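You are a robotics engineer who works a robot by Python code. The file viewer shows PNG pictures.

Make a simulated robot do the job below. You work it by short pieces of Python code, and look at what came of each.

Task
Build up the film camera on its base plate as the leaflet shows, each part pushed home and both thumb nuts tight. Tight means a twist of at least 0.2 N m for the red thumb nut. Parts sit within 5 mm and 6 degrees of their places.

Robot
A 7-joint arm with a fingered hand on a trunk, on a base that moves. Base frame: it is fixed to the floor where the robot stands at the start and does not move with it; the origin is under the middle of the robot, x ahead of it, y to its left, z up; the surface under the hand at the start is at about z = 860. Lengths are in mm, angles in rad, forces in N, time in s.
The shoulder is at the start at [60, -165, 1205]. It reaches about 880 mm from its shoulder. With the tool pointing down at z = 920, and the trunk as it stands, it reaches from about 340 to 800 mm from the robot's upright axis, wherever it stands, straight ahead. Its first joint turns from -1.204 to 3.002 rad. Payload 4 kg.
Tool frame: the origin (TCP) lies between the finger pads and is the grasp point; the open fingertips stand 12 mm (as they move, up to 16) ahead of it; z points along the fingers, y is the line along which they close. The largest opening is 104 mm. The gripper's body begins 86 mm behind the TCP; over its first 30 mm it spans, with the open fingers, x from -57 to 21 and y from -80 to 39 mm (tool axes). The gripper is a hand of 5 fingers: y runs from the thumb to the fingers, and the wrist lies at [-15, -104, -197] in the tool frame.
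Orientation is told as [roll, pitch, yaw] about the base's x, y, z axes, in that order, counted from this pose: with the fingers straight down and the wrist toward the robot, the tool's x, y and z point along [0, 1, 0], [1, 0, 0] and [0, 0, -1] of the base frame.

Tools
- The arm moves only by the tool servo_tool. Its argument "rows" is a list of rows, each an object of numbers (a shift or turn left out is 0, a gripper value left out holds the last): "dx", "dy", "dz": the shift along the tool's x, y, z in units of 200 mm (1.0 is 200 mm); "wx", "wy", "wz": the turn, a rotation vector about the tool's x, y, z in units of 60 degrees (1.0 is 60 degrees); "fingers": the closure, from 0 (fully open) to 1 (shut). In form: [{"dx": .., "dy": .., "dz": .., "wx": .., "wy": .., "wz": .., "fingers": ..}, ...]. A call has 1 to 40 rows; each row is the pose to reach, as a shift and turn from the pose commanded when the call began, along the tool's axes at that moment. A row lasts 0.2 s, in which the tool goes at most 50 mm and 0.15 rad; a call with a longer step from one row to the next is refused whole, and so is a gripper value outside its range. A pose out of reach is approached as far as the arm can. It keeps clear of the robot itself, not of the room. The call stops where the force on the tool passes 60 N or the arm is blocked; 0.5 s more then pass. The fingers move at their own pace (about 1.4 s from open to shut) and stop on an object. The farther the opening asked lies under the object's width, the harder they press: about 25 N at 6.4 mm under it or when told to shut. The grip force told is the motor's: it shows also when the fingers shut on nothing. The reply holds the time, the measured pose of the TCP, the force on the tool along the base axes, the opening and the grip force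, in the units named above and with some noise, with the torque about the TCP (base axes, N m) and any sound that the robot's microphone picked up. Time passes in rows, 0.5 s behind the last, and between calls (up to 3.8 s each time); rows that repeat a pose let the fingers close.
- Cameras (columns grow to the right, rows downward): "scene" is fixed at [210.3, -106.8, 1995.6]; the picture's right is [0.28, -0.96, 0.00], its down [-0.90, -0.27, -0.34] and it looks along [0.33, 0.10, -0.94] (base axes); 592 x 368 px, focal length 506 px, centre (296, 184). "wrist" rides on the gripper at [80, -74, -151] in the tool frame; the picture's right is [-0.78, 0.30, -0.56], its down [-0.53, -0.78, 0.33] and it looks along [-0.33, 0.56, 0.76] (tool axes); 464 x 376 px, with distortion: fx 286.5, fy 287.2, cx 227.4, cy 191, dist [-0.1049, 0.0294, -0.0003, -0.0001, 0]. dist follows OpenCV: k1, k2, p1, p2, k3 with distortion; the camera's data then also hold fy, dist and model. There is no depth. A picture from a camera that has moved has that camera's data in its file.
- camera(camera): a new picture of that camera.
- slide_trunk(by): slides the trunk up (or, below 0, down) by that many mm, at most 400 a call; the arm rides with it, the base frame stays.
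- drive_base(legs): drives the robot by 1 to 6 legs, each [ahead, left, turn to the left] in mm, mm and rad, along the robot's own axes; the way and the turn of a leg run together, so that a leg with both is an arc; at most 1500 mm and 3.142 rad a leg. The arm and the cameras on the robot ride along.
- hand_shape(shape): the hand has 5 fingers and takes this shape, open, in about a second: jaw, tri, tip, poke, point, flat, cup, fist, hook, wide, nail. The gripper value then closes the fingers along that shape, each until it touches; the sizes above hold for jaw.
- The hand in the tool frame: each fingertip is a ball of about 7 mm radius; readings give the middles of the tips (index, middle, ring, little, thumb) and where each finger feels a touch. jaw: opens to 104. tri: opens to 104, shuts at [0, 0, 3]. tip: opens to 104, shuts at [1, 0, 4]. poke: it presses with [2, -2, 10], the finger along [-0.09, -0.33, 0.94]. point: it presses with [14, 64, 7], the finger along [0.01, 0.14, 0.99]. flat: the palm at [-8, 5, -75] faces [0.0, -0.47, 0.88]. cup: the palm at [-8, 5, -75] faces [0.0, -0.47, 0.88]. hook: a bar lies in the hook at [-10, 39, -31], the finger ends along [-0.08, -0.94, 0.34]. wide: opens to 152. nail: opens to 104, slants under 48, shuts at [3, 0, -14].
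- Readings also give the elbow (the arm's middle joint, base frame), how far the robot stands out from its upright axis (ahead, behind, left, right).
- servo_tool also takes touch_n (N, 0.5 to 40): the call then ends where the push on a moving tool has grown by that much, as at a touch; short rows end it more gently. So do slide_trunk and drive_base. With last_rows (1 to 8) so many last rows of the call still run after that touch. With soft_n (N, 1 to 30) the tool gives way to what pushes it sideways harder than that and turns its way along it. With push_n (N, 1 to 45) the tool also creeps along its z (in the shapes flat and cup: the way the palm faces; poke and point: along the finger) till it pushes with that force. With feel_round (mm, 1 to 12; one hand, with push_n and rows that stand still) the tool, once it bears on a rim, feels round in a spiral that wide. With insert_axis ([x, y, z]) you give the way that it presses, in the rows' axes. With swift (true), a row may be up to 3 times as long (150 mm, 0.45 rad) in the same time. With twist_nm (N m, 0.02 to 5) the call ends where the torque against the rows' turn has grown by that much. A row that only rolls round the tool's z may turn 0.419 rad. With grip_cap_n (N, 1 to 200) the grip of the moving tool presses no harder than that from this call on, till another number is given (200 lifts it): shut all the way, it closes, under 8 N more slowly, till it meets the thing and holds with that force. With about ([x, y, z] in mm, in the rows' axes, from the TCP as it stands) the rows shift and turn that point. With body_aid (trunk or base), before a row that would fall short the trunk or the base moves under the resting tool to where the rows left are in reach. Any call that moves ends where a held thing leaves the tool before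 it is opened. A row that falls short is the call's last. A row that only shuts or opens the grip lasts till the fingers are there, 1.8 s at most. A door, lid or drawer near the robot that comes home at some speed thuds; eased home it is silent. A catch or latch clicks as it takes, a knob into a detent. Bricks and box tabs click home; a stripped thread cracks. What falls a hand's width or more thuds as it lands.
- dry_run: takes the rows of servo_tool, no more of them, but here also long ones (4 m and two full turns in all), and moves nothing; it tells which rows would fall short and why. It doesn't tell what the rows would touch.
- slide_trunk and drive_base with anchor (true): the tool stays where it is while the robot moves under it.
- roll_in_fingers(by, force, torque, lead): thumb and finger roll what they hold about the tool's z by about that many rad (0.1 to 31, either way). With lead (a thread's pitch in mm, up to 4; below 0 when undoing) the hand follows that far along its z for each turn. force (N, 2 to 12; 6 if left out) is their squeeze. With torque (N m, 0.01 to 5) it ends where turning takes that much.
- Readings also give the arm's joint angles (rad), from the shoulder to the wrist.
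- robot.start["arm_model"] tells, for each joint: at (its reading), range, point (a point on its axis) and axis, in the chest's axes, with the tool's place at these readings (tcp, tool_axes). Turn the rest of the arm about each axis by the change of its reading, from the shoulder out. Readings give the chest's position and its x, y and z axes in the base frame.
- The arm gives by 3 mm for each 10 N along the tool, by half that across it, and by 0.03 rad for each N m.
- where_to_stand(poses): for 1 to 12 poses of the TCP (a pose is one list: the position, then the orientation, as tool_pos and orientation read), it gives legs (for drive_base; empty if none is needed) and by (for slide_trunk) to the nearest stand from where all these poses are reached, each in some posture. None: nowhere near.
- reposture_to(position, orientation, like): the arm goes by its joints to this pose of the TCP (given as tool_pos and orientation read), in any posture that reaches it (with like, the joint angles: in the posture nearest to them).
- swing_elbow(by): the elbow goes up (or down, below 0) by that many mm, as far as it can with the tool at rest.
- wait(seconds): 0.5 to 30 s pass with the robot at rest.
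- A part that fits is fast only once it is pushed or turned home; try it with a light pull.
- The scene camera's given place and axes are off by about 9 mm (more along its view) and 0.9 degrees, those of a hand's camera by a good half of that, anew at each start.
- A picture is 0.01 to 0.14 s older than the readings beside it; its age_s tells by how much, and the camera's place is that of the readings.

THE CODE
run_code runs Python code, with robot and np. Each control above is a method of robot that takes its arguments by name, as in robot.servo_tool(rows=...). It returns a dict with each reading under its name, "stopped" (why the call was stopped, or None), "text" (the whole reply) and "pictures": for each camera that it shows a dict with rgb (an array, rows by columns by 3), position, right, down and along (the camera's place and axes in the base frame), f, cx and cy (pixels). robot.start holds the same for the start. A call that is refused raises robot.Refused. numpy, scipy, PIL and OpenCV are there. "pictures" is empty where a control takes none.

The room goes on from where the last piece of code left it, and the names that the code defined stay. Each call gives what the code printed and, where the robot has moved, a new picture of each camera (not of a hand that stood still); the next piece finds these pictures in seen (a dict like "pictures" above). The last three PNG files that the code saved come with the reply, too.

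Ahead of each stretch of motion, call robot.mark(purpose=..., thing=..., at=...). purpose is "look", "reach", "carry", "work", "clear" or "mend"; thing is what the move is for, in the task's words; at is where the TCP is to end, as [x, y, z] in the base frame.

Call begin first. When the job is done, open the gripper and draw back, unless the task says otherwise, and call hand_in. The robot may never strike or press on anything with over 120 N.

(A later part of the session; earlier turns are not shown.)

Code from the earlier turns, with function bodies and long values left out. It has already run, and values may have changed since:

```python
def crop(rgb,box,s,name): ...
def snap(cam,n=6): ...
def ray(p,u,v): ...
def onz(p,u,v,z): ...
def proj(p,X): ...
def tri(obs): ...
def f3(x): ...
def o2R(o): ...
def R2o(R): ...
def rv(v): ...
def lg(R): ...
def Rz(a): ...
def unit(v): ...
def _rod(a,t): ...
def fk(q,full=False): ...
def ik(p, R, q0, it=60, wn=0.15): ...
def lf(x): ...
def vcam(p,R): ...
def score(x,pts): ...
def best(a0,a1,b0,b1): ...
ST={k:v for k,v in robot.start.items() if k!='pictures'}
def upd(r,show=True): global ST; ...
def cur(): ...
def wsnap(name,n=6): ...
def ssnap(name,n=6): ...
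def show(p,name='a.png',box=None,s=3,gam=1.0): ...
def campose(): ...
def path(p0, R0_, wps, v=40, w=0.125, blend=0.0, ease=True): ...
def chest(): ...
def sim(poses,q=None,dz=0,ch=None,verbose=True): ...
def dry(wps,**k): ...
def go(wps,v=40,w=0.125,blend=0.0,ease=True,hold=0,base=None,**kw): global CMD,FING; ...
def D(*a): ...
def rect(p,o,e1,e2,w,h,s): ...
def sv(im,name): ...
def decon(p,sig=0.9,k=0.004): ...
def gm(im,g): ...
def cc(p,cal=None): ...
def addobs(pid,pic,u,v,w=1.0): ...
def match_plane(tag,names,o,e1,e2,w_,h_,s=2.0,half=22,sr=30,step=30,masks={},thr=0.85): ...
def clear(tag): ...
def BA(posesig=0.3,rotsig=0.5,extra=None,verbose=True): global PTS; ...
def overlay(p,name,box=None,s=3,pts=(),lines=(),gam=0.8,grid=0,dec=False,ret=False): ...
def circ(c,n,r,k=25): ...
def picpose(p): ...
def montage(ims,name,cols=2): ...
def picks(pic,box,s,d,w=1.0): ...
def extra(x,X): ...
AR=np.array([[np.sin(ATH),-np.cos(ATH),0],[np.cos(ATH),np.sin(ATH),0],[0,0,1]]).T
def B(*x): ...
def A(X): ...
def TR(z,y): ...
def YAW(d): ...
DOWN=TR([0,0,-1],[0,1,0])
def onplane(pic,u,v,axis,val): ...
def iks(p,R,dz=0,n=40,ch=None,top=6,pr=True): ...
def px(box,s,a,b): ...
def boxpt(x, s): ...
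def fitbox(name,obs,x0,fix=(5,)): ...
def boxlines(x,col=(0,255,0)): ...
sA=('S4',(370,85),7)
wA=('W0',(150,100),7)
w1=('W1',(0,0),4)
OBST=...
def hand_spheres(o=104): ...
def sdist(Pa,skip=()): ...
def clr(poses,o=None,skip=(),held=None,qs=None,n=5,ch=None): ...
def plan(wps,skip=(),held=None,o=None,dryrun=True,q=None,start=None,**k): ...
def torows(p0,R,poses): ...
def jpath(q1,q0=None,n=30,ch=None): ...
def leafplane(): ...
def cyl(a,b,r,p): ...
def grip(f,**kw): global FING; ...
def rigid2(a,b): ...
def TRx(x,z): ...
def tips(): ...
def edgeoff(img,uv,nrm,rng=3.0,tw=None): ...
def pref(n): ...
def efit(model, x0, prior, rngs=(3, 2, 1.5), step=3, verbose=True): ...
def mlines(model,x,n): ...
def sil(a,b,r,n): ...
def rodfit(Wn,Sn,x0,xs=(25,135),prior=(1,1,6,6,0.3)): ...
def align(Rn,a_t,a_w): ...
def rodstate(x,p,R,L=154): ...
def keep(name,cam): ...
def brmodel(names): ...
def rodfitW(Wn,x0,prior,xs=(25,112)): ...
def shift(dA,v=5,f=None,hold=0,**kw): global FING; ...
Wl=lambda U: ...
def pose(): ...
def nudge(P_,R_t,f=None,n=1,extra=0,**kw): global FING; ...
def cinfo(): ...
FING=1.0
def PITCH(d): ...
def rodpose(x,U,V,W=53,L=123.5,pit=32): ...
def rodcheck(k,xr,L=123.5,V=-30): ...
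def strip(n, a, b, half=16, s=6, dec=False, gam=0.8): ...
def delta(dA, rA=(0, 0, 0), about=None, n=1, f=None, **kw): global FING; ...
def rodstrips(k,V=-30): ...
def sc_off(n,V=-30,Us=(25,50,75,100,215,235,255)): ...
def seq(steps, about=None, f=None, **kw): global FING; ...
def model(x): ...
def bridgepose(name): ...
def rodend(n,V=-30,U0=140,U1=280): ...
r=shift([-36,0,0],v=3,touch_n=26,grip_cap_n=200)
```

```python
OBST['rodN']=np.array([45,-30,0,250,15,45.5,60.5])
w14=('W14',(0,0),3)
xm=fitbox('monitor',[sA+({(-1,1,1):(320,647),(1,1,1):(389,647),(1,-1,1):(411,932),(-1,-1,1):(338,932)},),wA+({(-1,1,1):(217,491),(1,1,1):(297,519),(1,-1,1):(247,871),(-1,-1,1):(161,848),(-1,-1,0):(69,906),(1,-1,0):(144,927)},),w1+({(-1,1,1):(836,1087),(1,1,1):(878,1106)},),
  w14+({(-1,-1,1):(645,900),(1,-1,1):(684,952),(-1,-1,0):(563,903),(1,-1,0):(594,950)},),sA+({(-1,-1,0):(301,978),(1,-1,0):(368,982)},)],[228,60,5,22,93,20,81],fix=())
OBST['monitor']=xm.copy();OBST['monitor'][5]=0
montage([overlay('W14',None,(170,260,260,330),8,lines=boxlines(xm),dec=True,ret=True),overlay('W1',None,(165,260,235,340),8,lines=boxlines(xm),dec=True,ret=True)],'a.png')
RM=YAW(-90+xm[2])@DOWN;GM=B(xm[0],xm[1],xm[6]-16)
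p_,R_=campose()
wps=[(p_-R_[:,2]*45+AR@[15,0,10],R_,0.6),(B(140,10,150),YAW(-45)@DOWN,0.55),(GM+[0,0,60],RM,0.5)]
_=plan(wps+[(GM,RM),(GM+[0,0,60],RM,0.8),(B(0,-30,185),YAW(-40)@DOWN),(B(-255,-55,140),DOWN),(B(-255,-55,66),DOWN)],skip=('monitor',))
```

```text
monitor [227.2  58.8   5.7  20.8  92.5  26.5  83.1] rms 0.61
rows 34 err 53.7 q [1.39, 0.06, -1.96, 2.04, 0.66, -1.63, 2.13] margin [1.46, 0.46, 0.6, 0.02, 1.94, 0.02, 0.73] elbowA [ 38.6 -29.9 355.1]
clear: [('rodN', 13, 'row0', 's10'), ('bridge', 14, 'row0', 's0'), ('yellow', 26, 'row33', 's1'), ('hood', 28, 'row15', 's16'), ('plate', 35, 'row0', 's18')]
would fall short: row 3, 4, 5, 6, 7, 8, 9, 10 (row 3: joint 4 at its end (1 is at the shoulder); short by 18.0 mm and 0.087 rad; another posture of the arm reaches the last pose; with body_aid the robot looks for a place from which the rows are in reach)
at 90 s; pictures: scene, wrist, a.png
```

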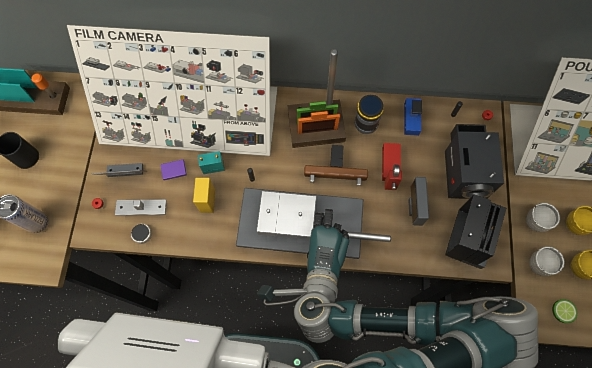

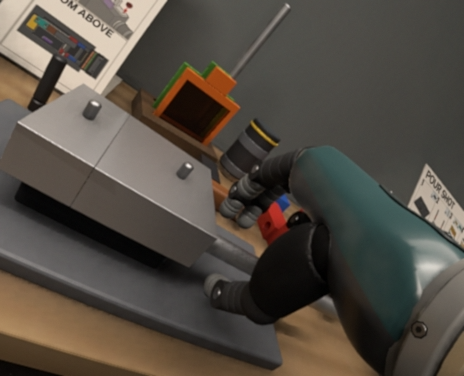

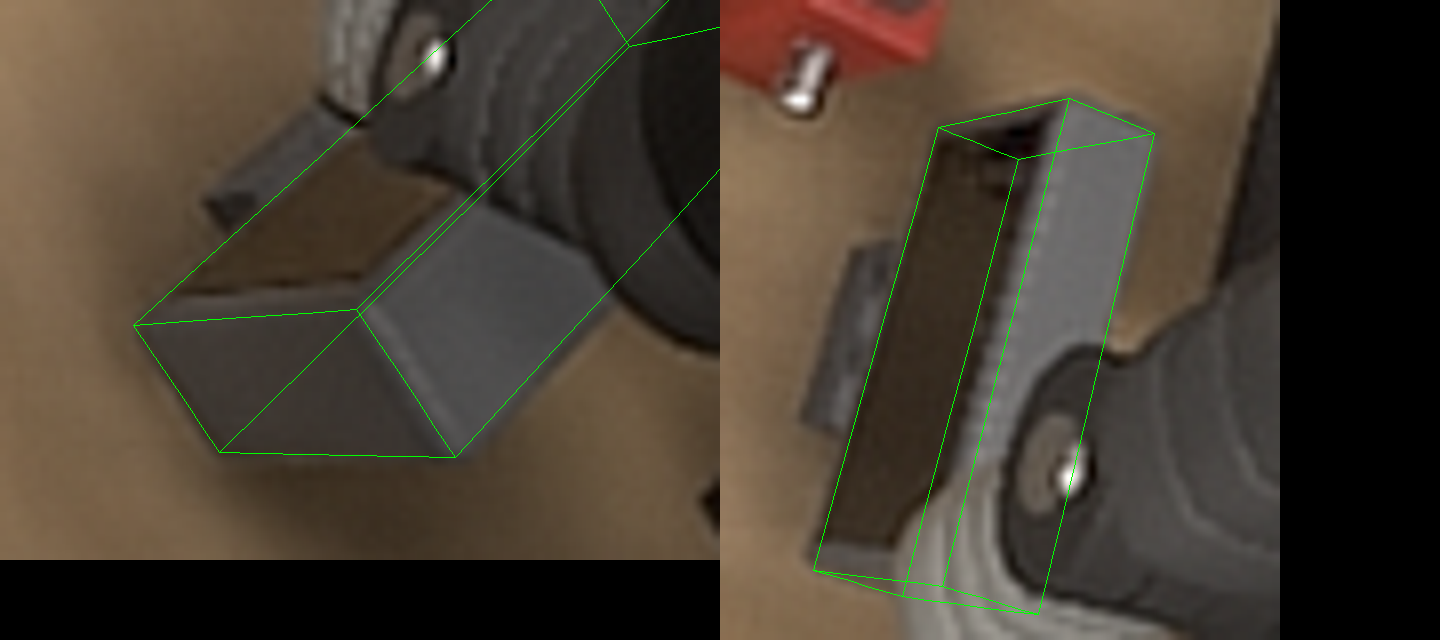

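```python
wps=[(B(35,-40,85),PITCH(18),0.6),(B(120,15,145),YAW(-35)@PITCH(3),0.55),(GM+[0,0,55],RM,0.55)]
ps,qs=plan(wps+[(GM,RM),(GM+[0,0,60],RM,0.8),(B(0,-10,185),YAW(-40)@DOWN),(B(-255,-55,140),DOWN),(B(-255,-55,67),DOWN)],skip=('monitor',))
print(np.round(np.array(qs)[::3],2).tolist())
```

```text
rows 34 err 11.7 q [1.37, 0.07, -1.94, 2.04, 0.65, -1.65, 2.1] margin [1.49, 0.47, 0.62, 0.02, 1.97, 0.02, 0.76] elbowA [ 41.9 -31.5 347.7]
clear: [('rodN', 10, 'row0', 's10'), ('bridge', 10, 'row0', 's0'), ('yellow', 27, 'row33', 's1'), ('plate', 29, 'row0', 's18'), ('hood', 30, 'row15', 's16')]
every row is in reach

[[0.8, 1.06, -1.86, 2.39, -0.61, -1.5, 1.85], [0.97, 1.23, -1.7, 2.49, -0.05, -1.38, 1.72], [1.1, 1.22, -1.51, 2.43, 0.43, -1.56, 1.76], [1.16, 1.19, -1.43, 2.26, 0.65, -1.7, 1.89], [1.16, 1.15, -1.41, 2.07, 0.75, -1.8, 2.08], [1.14, 1.1, -1.43, 1.86, 0.81, -1.8, 2.23], [1.22, 1.11, -1.43, 1.97, 0.85, -1.87, 2.2], [1.3, 1.0, -1.49, 2.24, 0.85, -1.95, 2.18], [1.41, 0.76, -1.58, 2.38, 0.89, -1.98, 2.18], [1.46, 0.43, -1.71, 2.32, 0.86, -1.91, 2.19], [1.48, 0.13, -1.79, 2.16, 0.81, -1.76, 2.09], [1.37, 0.07, -1.94, 2.04, 0.65, -1.65, 2.1]]
at 90 s; pictures: scene, wrist
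```

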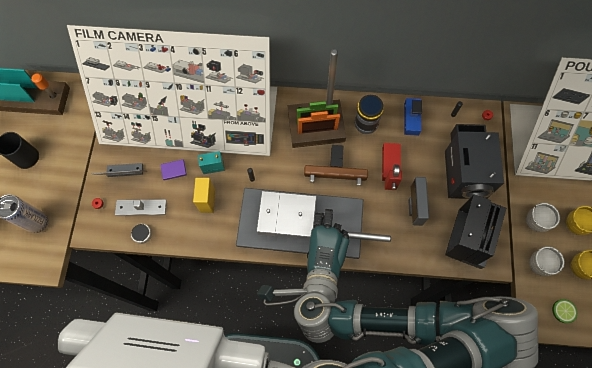

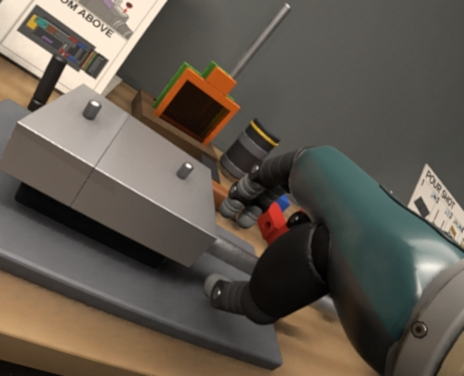

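```python
robot.mark(purpose='reach',thing='monitor',at=GM)
go(wps,w=0.14);print(ST['joint angles'])
W32=wsnap('W32',4);overlay('W32','a.png',s=3,lines=boxlines(xm),grid=20,dec=True)
```

```text
t 93.0 pos [623.4, -250.0, 984.9] ori [  0.1  -0.2 -72.8] F [-0.2, 0.2, -0.2] T [0.0, -0.02, 0.04] open 46.6 grip 0.0 | stop: None 
  at [ 622.7 -249.1  983.8] [  0.1  -0.2 -72.9] err [ 2.   1.5 -1.1] [-0.2 -0.2  0.2]
[1.196, 1.107, -1.417, 1.897, 0.841, -1.862, 2.217]
at 93 s; pictures: scene, wrist, a.png
```

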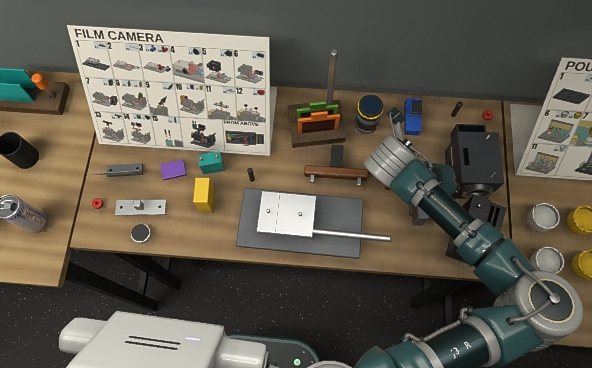

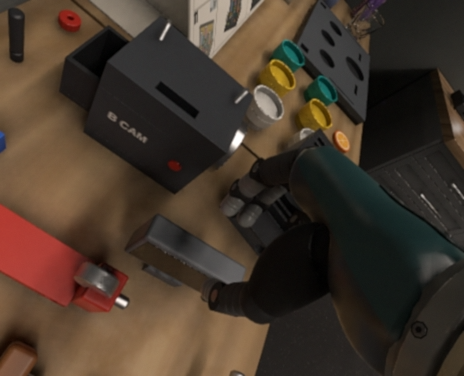

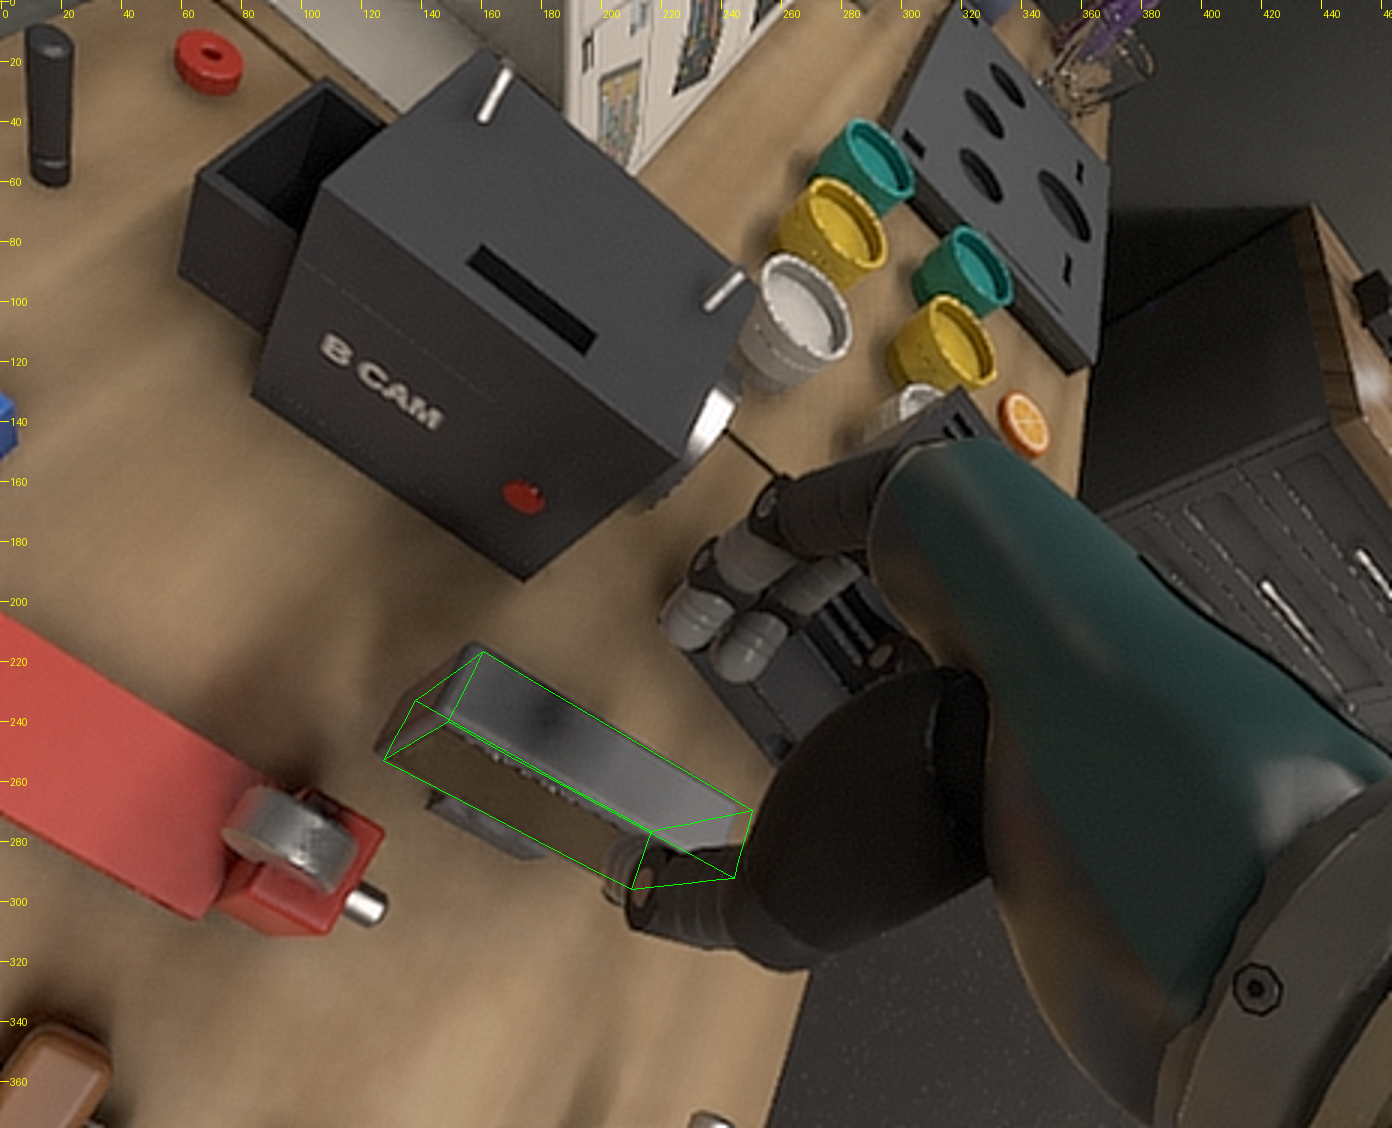

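```python
w32=('W32',(0,0),3)
xm=fitbox('monitor',[sA+({(-1,1,1):(320,647),(1,1,1):(389,647),(1,-1,1):(411,932),(-1,-1,1):(338,932),(-1,-1,0):(301,978),(1,-1,0):(368,982)},),wA+({(-1,1,1):(217,491),(1,1,1):(297,519),(1,-1,1):(247,871),(-1,-1,1):(161,848),(-1,-1,0):(69,906),(1,-1,0):(144,927)},),
  w14+({(-1,-1,1):(645,900),(1,-1,1):(684,952),(-1,-1,0):(563,903),(1,-1,0):(594,950)},),w32+({(1,1,1):(474,640),(-1,1,1):(441,714),(-1,1,0):(374,751),(1,-1,1):(752,806)},)],[228,60,5,22,93,20,81],fix=())
def pick(G,R,f_open,cap=15,v=25,pre=None):
    global FING
    go(([pre] if pre else [])+[(G,R,f_open,v)])
    p,_=pose();print('  off in tool',(G-p)@R)
def close(cap=15,soft=6,n=2,d=None):
    global FING
    d=np.zeros(3) if d is None else np.array(d)/200
    row=dict(dx=float(d[0]),dy=float(d[1]),dz=float(d[2]))
    upd(robot.servo_tool(rows=([dict(row,fingers=FING)] if d.any() else [])+[dict(row,fingers=1.0)]*n,grip_cap_n=soft));FING=1.0;cinfo()
RM=YAW(-90+xm[2])@DOWN;GM=B(xm[0],xm[1],xm[6]-15)
pick(GM,RM,0.65)
p_,R_=pose();close(d=(GM-p_)@R_*[0,1,0])
```

```text
monitor [228.2  60.5   5.3  21.2  94.3  24.1  81.2] rms 0.74
t 94.3 pos [622.3, -252.1, 930.4] ori [  0.   -0.3 -73.3] F [0.6, 0.1, 1.1] T [-0.03, 0.0, -0.01] open 34.2 grip 0.1 | stop: None 
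  at [ 620.5 -252.7  931. ] [  0.1  -0.3 -73.4] err [-2.1 -1.4  1.9] [-0.2 -0.2  0.1]
  off in tool [ 1.4 -0.8  1.6]
t 96.2 pos [622.3, -251.7, 930.3] ori [  0.   -0.3 -73.3] F [0.2, -0.3, -0.2] T [0.0, -0.01, 0.01] open 18.4 grip 6.5 | stop: None 
  tips [[9.0, 14.9, 3.8], [-9.5, 15.8, 3.4], [-0.4, -18.8, 2.6]] touch [[8.1, 10.5, 3.3], [-6.9, 11.5, 4.1], None, None, [0.6, -12.9, 3.3]] dz [-0.5, 0.7, None, None, 0.7]
at 96 s; pictures: scene, wrist
```

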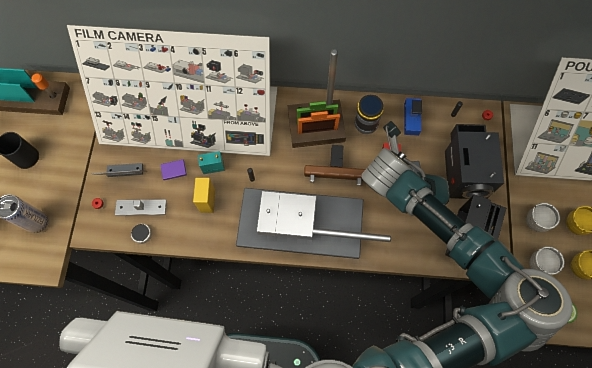

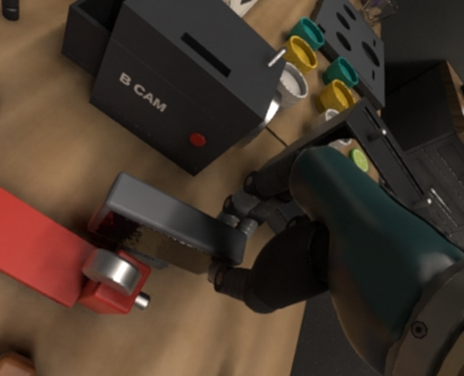

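```python
W33=keep('W33','wrist')
def boxheld(x,p,R,step=14,r=3):
    n=[max(2,int(s/step)+1) for s in(x[3],x[4],x[6]-x[5])]
    Pn=np.array([boxpt(x,(a,b,c)) for a in np.linspace(-1,1,n[0]) for b in np.linspace(-1,1,n[1]) for c in np.linspace(0,1,n[2])])
    return np.c_[(Pn-p)@R,np.zeros(len(Pn))]
p_,R_=pose();hW=A(p_)[2];H=boxheld(OBST['monitor'],p_,R_)
PK=B(-255,-52,hW)
wps=[(p_+[0,0,45],R_,1.0,20),(B(170,35,165),YAW(-70)@DOWN),(B(-60,-10,172),YAW(-22)@DOWN),(B(-235,-52,150),DOWN),(PK+[0,0,40],DOWN),(PK+[0,0,7],DOWN,1.0,20)]
ps,qs=plan(wps,held=H,skip=('monitor','table'),o=22)
```

```text
rows 20 err 0.0 q [1.36, 0.08, -1.9, 2.04, 0.65, -1.68, 2.07] margin [1.5, 0.48, 0.66, 0.14, 1.99, 0.1, 0.74] elbowA [ 47.  -32.3 342.9]
clear: [('redtower', 13, 'row3', 's66'), ('bridge', 24, 'row14', 's71'), ('yellow', 25, 'row19', 's1'), ('redbody', 30, 'row1', 's65'), ('rodN', 33, 'row4', 's29')]
every row is in reach
at 96 s; pictures: scene, wrist
```

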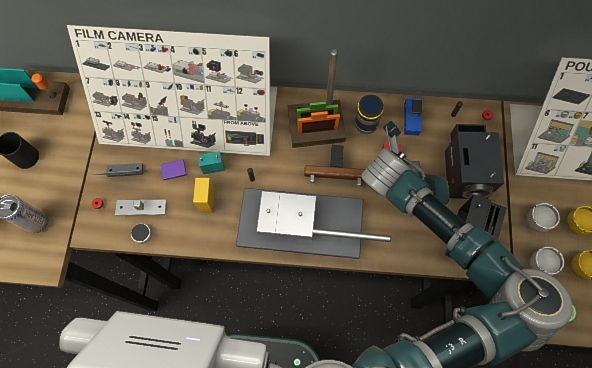

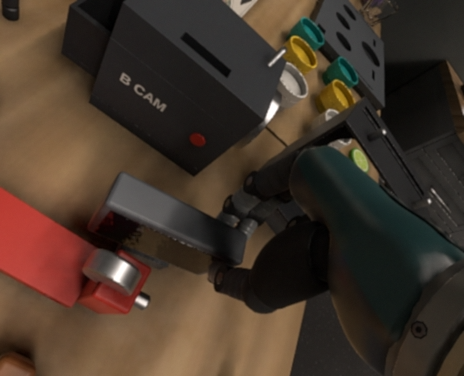

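```python
robot.mark(purpose='carry',thing='monitor',at=PK)
wps[0]=(p_+[0,0,65],R_,1.0,25)
r=go(wps,v=38,w=0.12,grip_cap_n=16);cinfo()
if not r['stopped']: r=shift([0,0,-14],v=2,touch_n=2.5)
```

```text
t 100.9 pos [420.4, 202.3, 939.8] ori [ 0.5  0.1 10.9] F [-0.2, 0.1, 0.7] T [-0.04, -0.01, 0.02] open 17.3 grip 15.9 | stop: None 
  at [420.4 201.  940.2] [ 0.4  0.2 10.5] err [ 1.7 -0.   2.6] [ 0.4  0.3 -0.6]
  tips [[8.4, 14.4, 4.6], [-9.6, 15.4, 3.4], [-0.7, -17.2, 3.2]] touch [[7.3, 10.9, 4.0], [-5.2, 12.6, 6.9], None, None, [0.0, -12.6, 2.6]] dz [-0.6, 3.5, None, None, -0.6]
t 102.9 pos [420.9, 201.8, 930.6] ori [ 0.6  0.2 10.9] F [0.2, -0.9, 0.6] T [0.03, -0.04, -0.03] open 16.5 grip 15.9 | stop: stopped in row 7: the force on the tool changed by as much as was asked; the commanded pose now lies on the row's line, as far along as the tool got {'stopped in row 7': "the force on the tool changed by as much as was asked; the commanded pose now lies on the row's line, as far along as the tool got"}
  moved [ -0.8  -0.3 -10.4] nowA [-255.4  -50.7   66.9] FA [0.9 0.  0.6] TA [0.05, 0.02, -0.03]
at 103 s; pictures: scene, wrist
```

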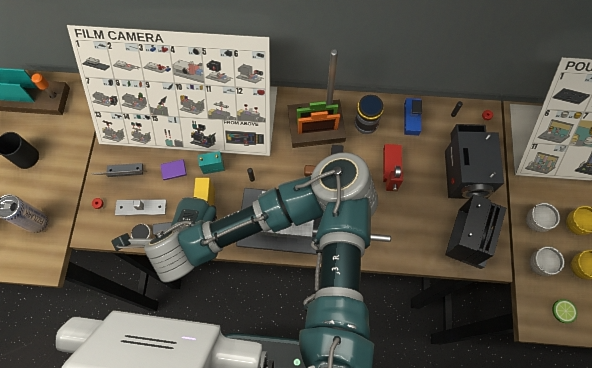

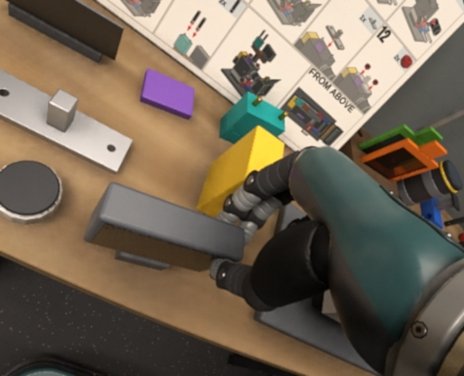

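```python
W34=keep('W34','wrist')
OBST['monitor']=np.array([-255.5,-51,0,95,30,0,82.]);OBST['rodR'][:2]=[8.7,291]
ROD=YAW(14)@TR([0,1,0],[-1,0,0]);G=B(8.7,291,157)-ROD[:,2]*3.5
p_,R_=campose()
for mid in(B(-90,60,230),B(-60,90,260)):
    wps=[(p_,R_,0.6),(p_+[0,0,50],R_,0.6),(mid,rv(0.5*lg(ROD@R_.T))@R_,0.6),(G-ROD[:,2]*90+[0,0,40],ROD,0.6),(G-ROD[:,2]*55+[0,0,8],ROD,0.6)]
    ps,qs=plan(wps+[(G,ROD,0.68)],skip=('rodR','monitor'),w=0.14)
    print(np.round(np.array(qs)[::2,[2,4,5,6]],2).T.tolist())
```

```text
rows 25 err 0.0 q [1.46, 0.74, -2.23, 1.25, -1.98, -0.81, 2.0] margin [1.06, 0.5, 0.09, 0.06, 0.88, 0.28, 0.93] elbowA [ 252.5 -103.3  380.6]
clear: [('redtower', -11, 'row22', 's27'), ('orangetab', 8, 'row24', 's3'), ('greentab', 9, 'row24', 's2'), ('handle', 16, 'row24', 's27'), ('yellow', 17, 'row2', 's1')]
every row is in reach

[[-1.91, -1.9, -1.83, -1.91, -2.03, -2.17, -2.32, -2.45, -2.48, -2.39, -2.34, -2.29, -2.23], [0.62, 0.62, 0.71, 0.64, 0.49, 0.28, -0.0, -0.37, -0.75, -1.23, -1.8, -1.94, -1.98], [-1.67, -1.67, -1.73, -1.72, -1.68, -1.59, -1.43, -1.21, -0.94, -0.71, -0.7, -0.8, -0.81], [2.07, 2.07, 2.03, 1.9, 1.75, 1.59, 1.4, 1.26, 1.22, 1.38, 1.73, 1.88, 2.0]]
rows 25 err 0.0 q [1.4, 0.77, -2.12, 1.25, -2.07, -0.76, 2.03] margin [1.03, 0.5, 0.26, 0.09, 0.79, 0.28, 0.93] elbowA [ 259.  -111.   368.7]
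clear: [('redtower', -11, 'row22', 's27'), ('orangetab', 8, 'row24', 's3'), ('greentab', 9, 'row24', 's2'), ('handle', 16, 'row24', 's27'), ('yellow', 17, 'row2', 's1')]
every row is in reach

[[-1.91, -1.9, -1.83, -1.9, -2.0, -2.13, -2.24, -2.31, -2.28, -2.16, -2.15, -2.14, -2.12], [0.62, 0.62, 0.71, 0.65, 0.5, 0.29, 0.04, -0.31, -0.72, -1.28, -1.92, -2.04, -2.07], [-1.67, -1.67, -1.73, -1.7, -1.62, -1.48, -1.24, -1.0, -0.75, -0.56, -0.61, -0.73, -0.76], [2.07, 2.07, 2.03, 1.87, 1.69, 1.48, 1.25, 1.11, 1.12, 1.37, 1.79, 1.92, 2.03]]
at 103 s; pictures: scene, wrist
```

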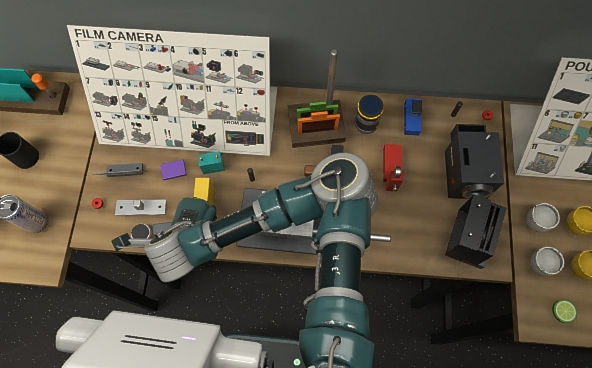

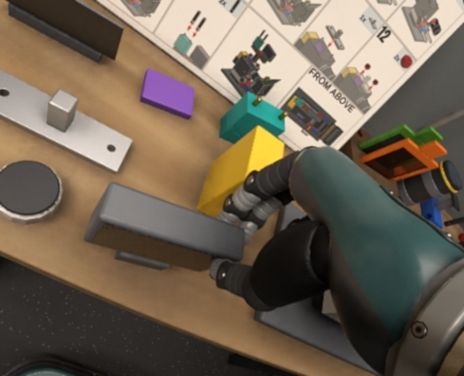

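```python
ROD=YAW(4)@TR([0,1,0],[-1,0,0]);G=B(8.7,291,157)-ROD[:,2]*3.5
wps=[(p_,R_,0.62),(p_+[0,0,50],R_,0.62),(B(-80,75,245),rv(0.5*lg(ROD@R_.T))@R_,0.6),(G-ROD[:,2]*85+[0,0,50],ROD,0.6),(G-ROD[:,2]*40+[0,0,32],ROD,0.6)]
ps,qs=plan(wps+[(G-ROD[:,2]*15+[0,0,8],ROD,0.66),(G,ROD,0.68)],skip=('rodR','monitor'),w=0.14,dryrun=False)
robot.mark(purpose='clear',thing='monitor',at=p_+[0,0,50])
grip(0.62)
robot.mark(purpose='reach',thing='rod',at=G)
go(wps[1:],w=0.14);print(ST['joint angles'],A(ST['elbow']))
W35=wsnap('W35',4);S35=ssnap('S35',4)
overlay('W35','a.png',(0,100,330,376),4,lines=cyl(B(8.7,291,20),B(8.7,291,252),7.4,'W35'),grid=20,dec=True,gam=0.6)
overlay('S35','b.png',(280,30,380,130),8,lines=cyl(B(8.7,291,20),B(8.7,291,252),7.4,'S35'),grid=20)
```

```text
rows 24 err 0.0 q [1.45, 0.77, -2.18, 1.39, -1.64, -0.71, 1.65] margin [1.03, 0.5, 0.14, 0.09, 1.22, 0.28, 0.93] elbowA [ 258.6 -108.8  378.6]
clear: [('orangetab', 8, 'row23', 's3'), ('greentab', 9, 'row23', 's2'), ('handle', 14, 'row23', 's27'), ('yellow', 18, 'row2', 's1'), ('redtower', 24, 'row22', 's27')]
t 104.6 pos [420.9, 202.1, 928.6] ori [ 0.5  0.2 10.9] F [0.7, 0.8, -0.7] T [-0.04, 0.01, -0.01] open 38.5 grip 0.1 | stop: None 
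  tips [[9.4, 26.8, 4.9], [-9.4, 27.0, 4.0], [-25.0, -7.5, -55.6], [-37.2, -7.0, -64.3], [0.2, -28.2, 3.4]]
t 109.0 pos [766.9, 0.8, 1050.8] ori [-89.8  -0.1 105.5] F [0.1, -0.5, 0.1] T [-0.01, 0.0, 0.02] open 41.0 grip 0.1 | stop: None 
  at [ 766.5   -0.4 1050.8] [-89.7  -0.2 105.5] err [ 2.2  2.3 -1. ] [0.1 0.3 0.4]
[1.602, 0.899, -2.225, 1.67, -1.513, -0.63, 1.482] [ 296.5 -134.7  393.8]
at 109 s; pictures: scene, wrist, a.png, b.png
```

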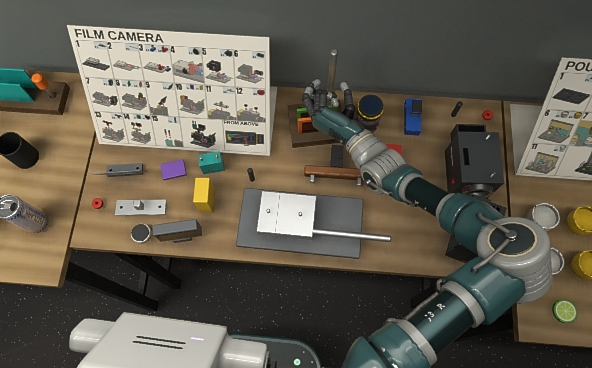

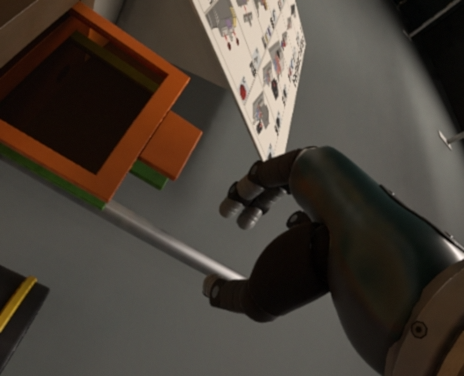

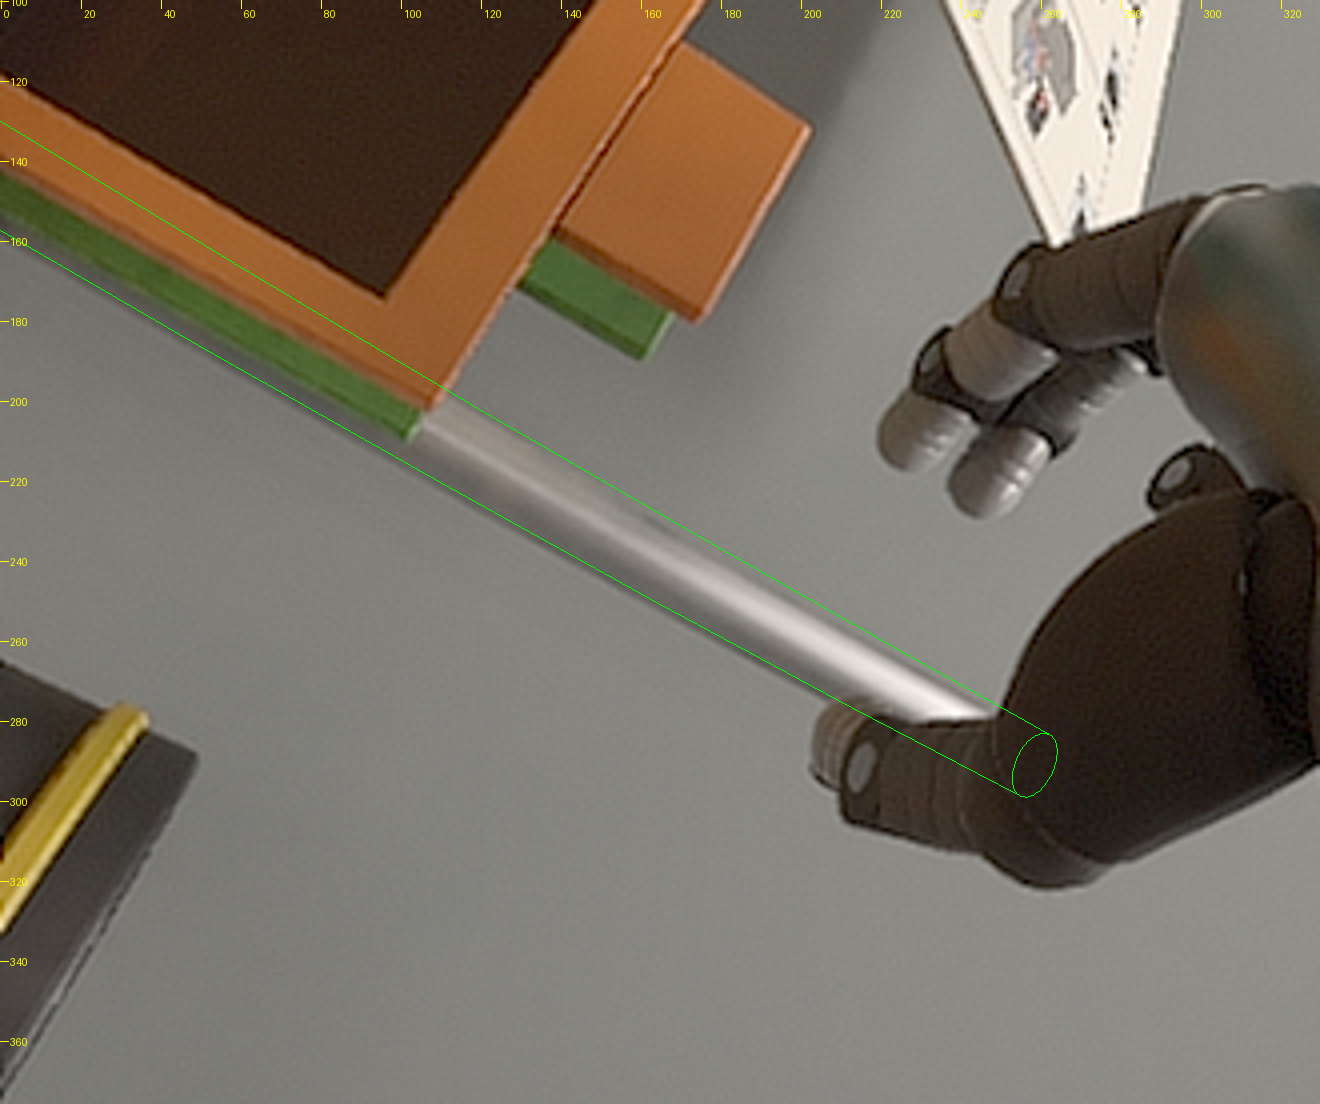

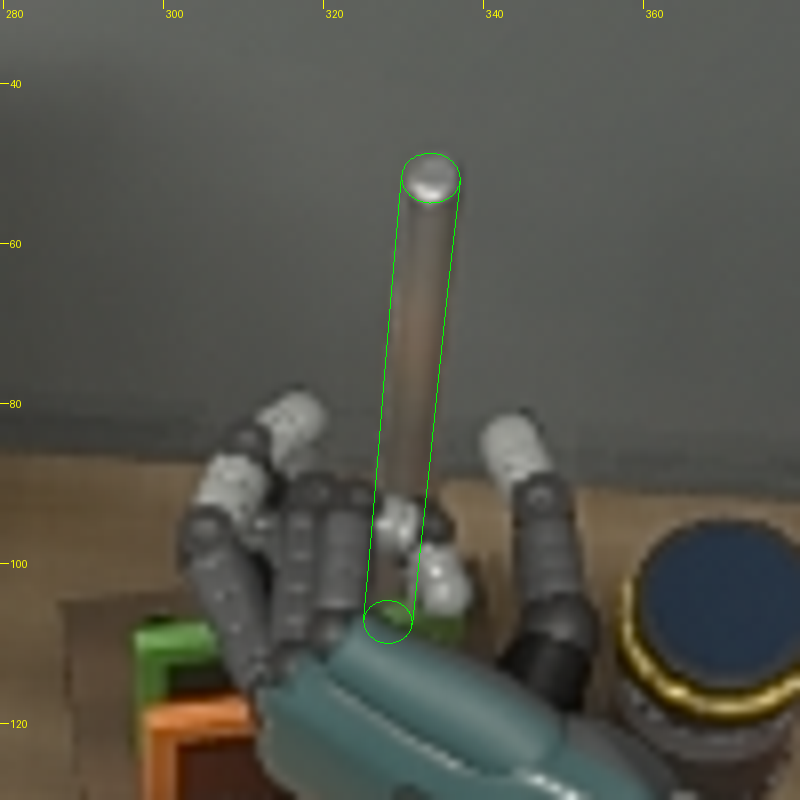

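```python
def model(x):
    f=lambda W:B(x[0]+x[2]*(W-157)/100,x[1]+x[3]*(W-157)/100,W)
    return sil(f(125),f(215),7.4,'W35')+sil(f(195),f(245),7.4,'W13')+sil(f(135),f(240),7.4,'W11')+sil(f(135),f(230),7.4,'W10')+sil(f(30),f(230),7.4,'W14')[:0]
xq=efit(model,[9.3,292,0,0],[1.5,1.0,0.5,0.5],rngs=(1.5,1))
print(onplane('S35',*px((280,30),8,431,178),2,252.3))
top=(B(xq[0]+xq[2]*.95,xq[1]+xq[3]*.95,252.3));bot=B(xq[0]-xq[2],xq[1]-xq[3],57)
montage([overlay(n,None,b,5,lines=cyl(bot,top,7.4,n),dec=True,gam=0.6,ret=True) for n,b in(('W35',(90,180,260,300)),('W13',(0,200,170,320)),('W11',(140,280,310,376)),('W14',(260,0,400,100)))],'a.png')
```

```text
fit [9.02, 293.17, 0.07, 0.06] sd [0.07, 0.2, 0.1, 0.34] n 229 med px 0.13
[  8.7 290.8 252.3]
at 109 s; pictures: a.png
```

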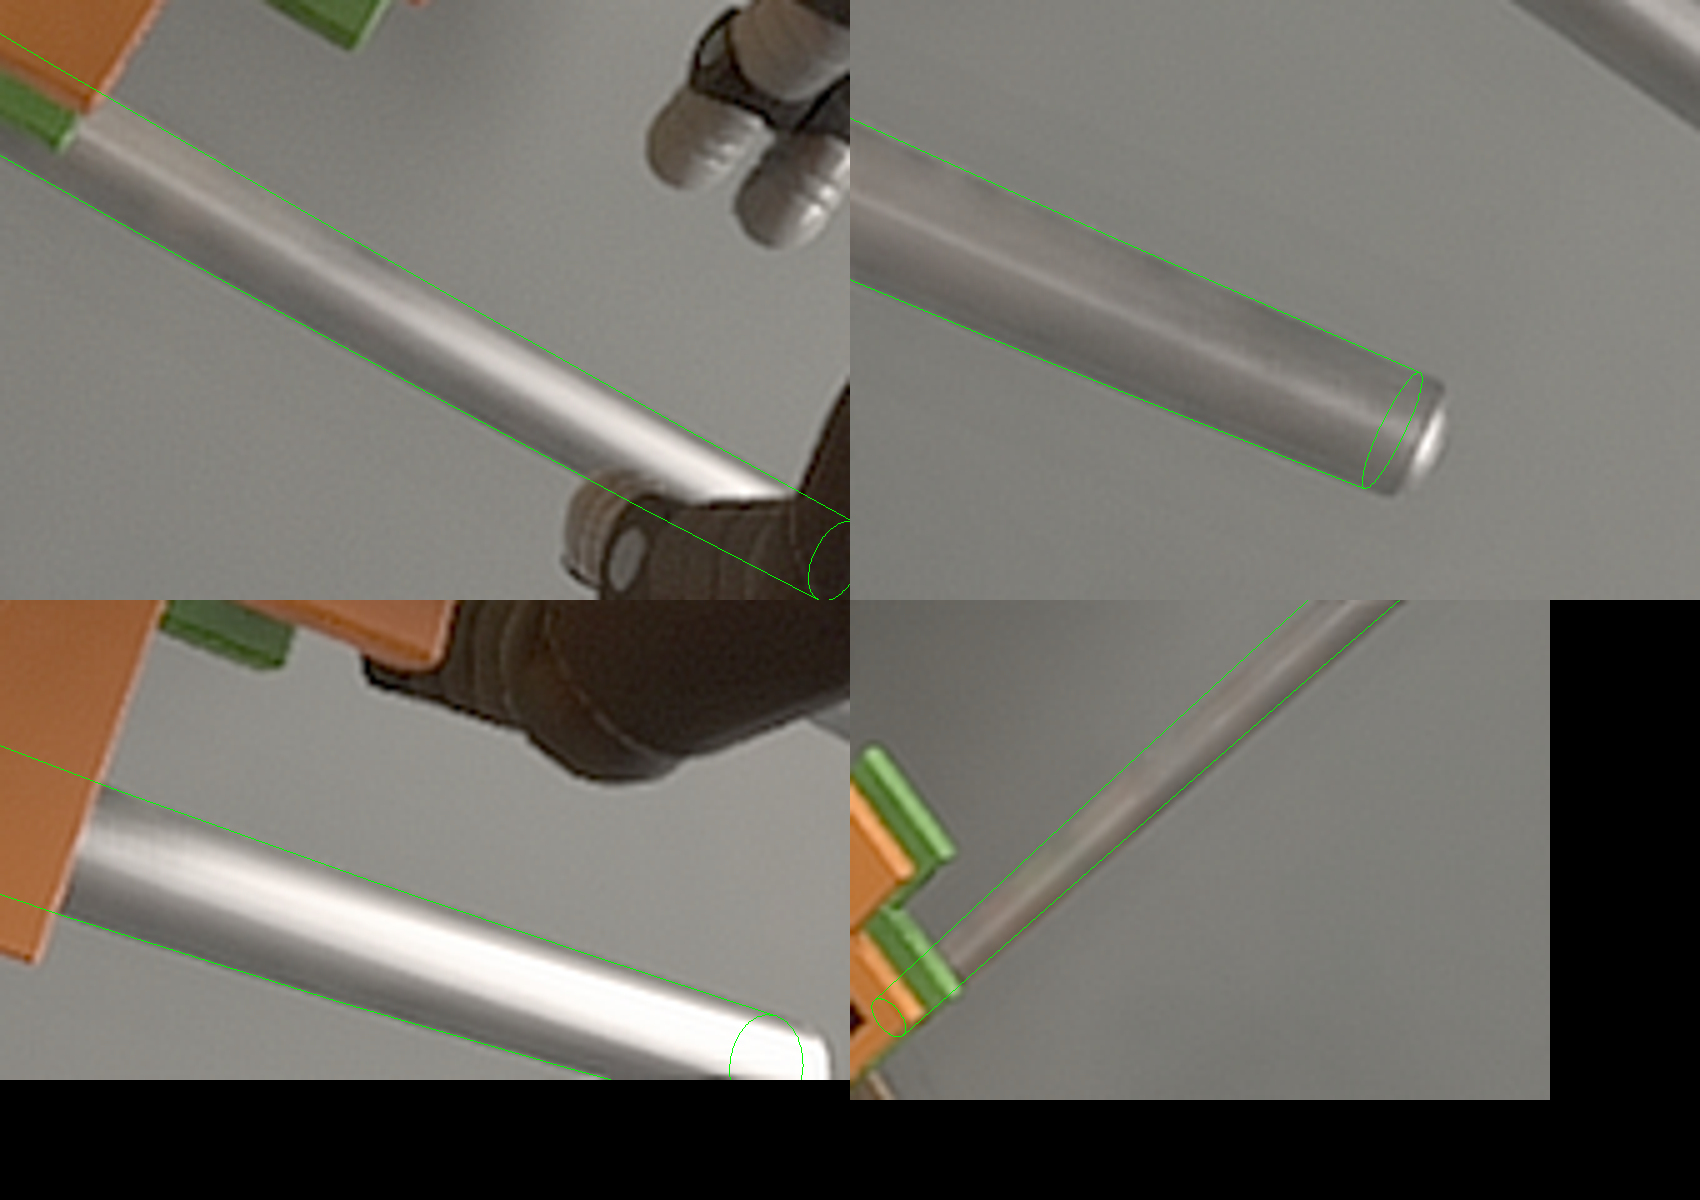

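```python
G=B(9.4,292,157)-ROD[:,2]*3.3
go([(G-ROD[:,2]*15+[0,0,8],ROD,0.66),(G,ROD,0.72,10)],v=20)
p_,R_=pose();d=(G-p_)@R_;print('off',d)
close(d=d*[0,1,1])
```

```text
t 110.4 pos [803.6, 9.1, 1019.3] ori [-90.4   0.3 104.9] F [0.1, 0.3, 0.6] T [0.01, 0.01, -0.02] open 29.0 grip 0.1 | stop: None 
  at [ 803.2    8.2 1021.2] [-90.1   0.3 105. ] err [-1.   0.9  1.4] [-0.2 -0.1 -0.1]
off [ 0.4 -1.5  0.4]
t 113.1 pos [804.9, 6.9, 1019.2] ori [-90.3   0.3 105.1] F [1.5, 1.1, 1.7] T [0.06, 0.01, -0.05] open 5.3 grip 6.1 | stop: None 
  tips [[9.3, 8.7, 5.3], [-8.8, 9.1, 1.4], [-0.5, -10.0, 1.4]] touch [[10.3, 7.9, -3.8], [-8.6, 3.3, -2.1], None, None, [0.3, -5.7, -4.9]] dz [-9.1, -3.5, None, None, -6.3]
at 113 s; pictures: scene, wrist
```

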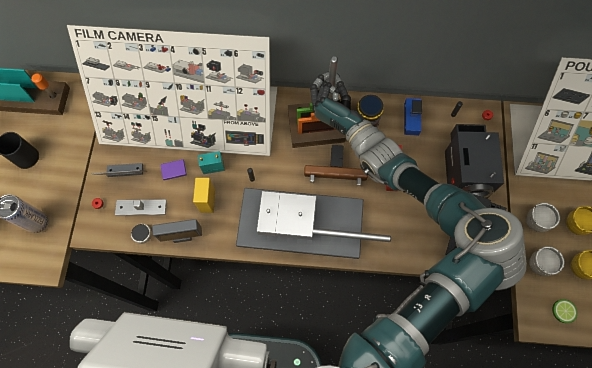

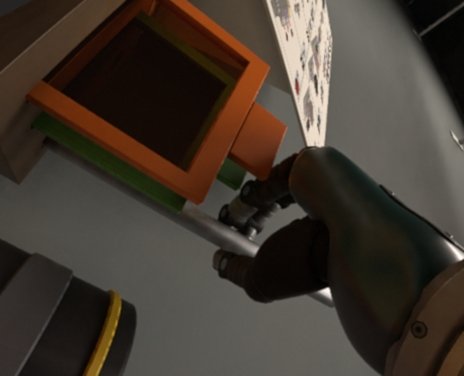

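```python
robot.mark(purpose='mend',thing='rod',at=G)
grip(0.72)
W36=wsnap('W36',3);S36=ssnap('S36',3)
overlay('W36','a.png',(0,100,360,376),4,lines=cyl(B(9.4,292,20),B(9.4,292,256),7.4,'W36'),grid=20,dec=True,gam=0.6)
montage([overlay(n,None,(280,40,370,155),8,lines=cyl(B(8.7,288,20),B(8.7,288,256),7.4,n),grid=20,ret=True) for n in('S35','S36')],'b.png')
```

```text
t 114.7 pos [804.8, 6.5, 1018.7] ori [-90.2   0.5 105. ] F [-1.2, 0.4, -0.7] T [0.02, -0.02, -0.02] open 29.9 grip 0.1 | stop: None 
  tips [[9.2, 22.2, 3.7], [-9.0, 21.1, 3.7], [-23.9, -7.4, -56.5], [-37.3, -8.8, -63.2], [0.4, -21.9, 2.3]]
at 115 s; pictures: scene, wrist, a.png, b.png
```

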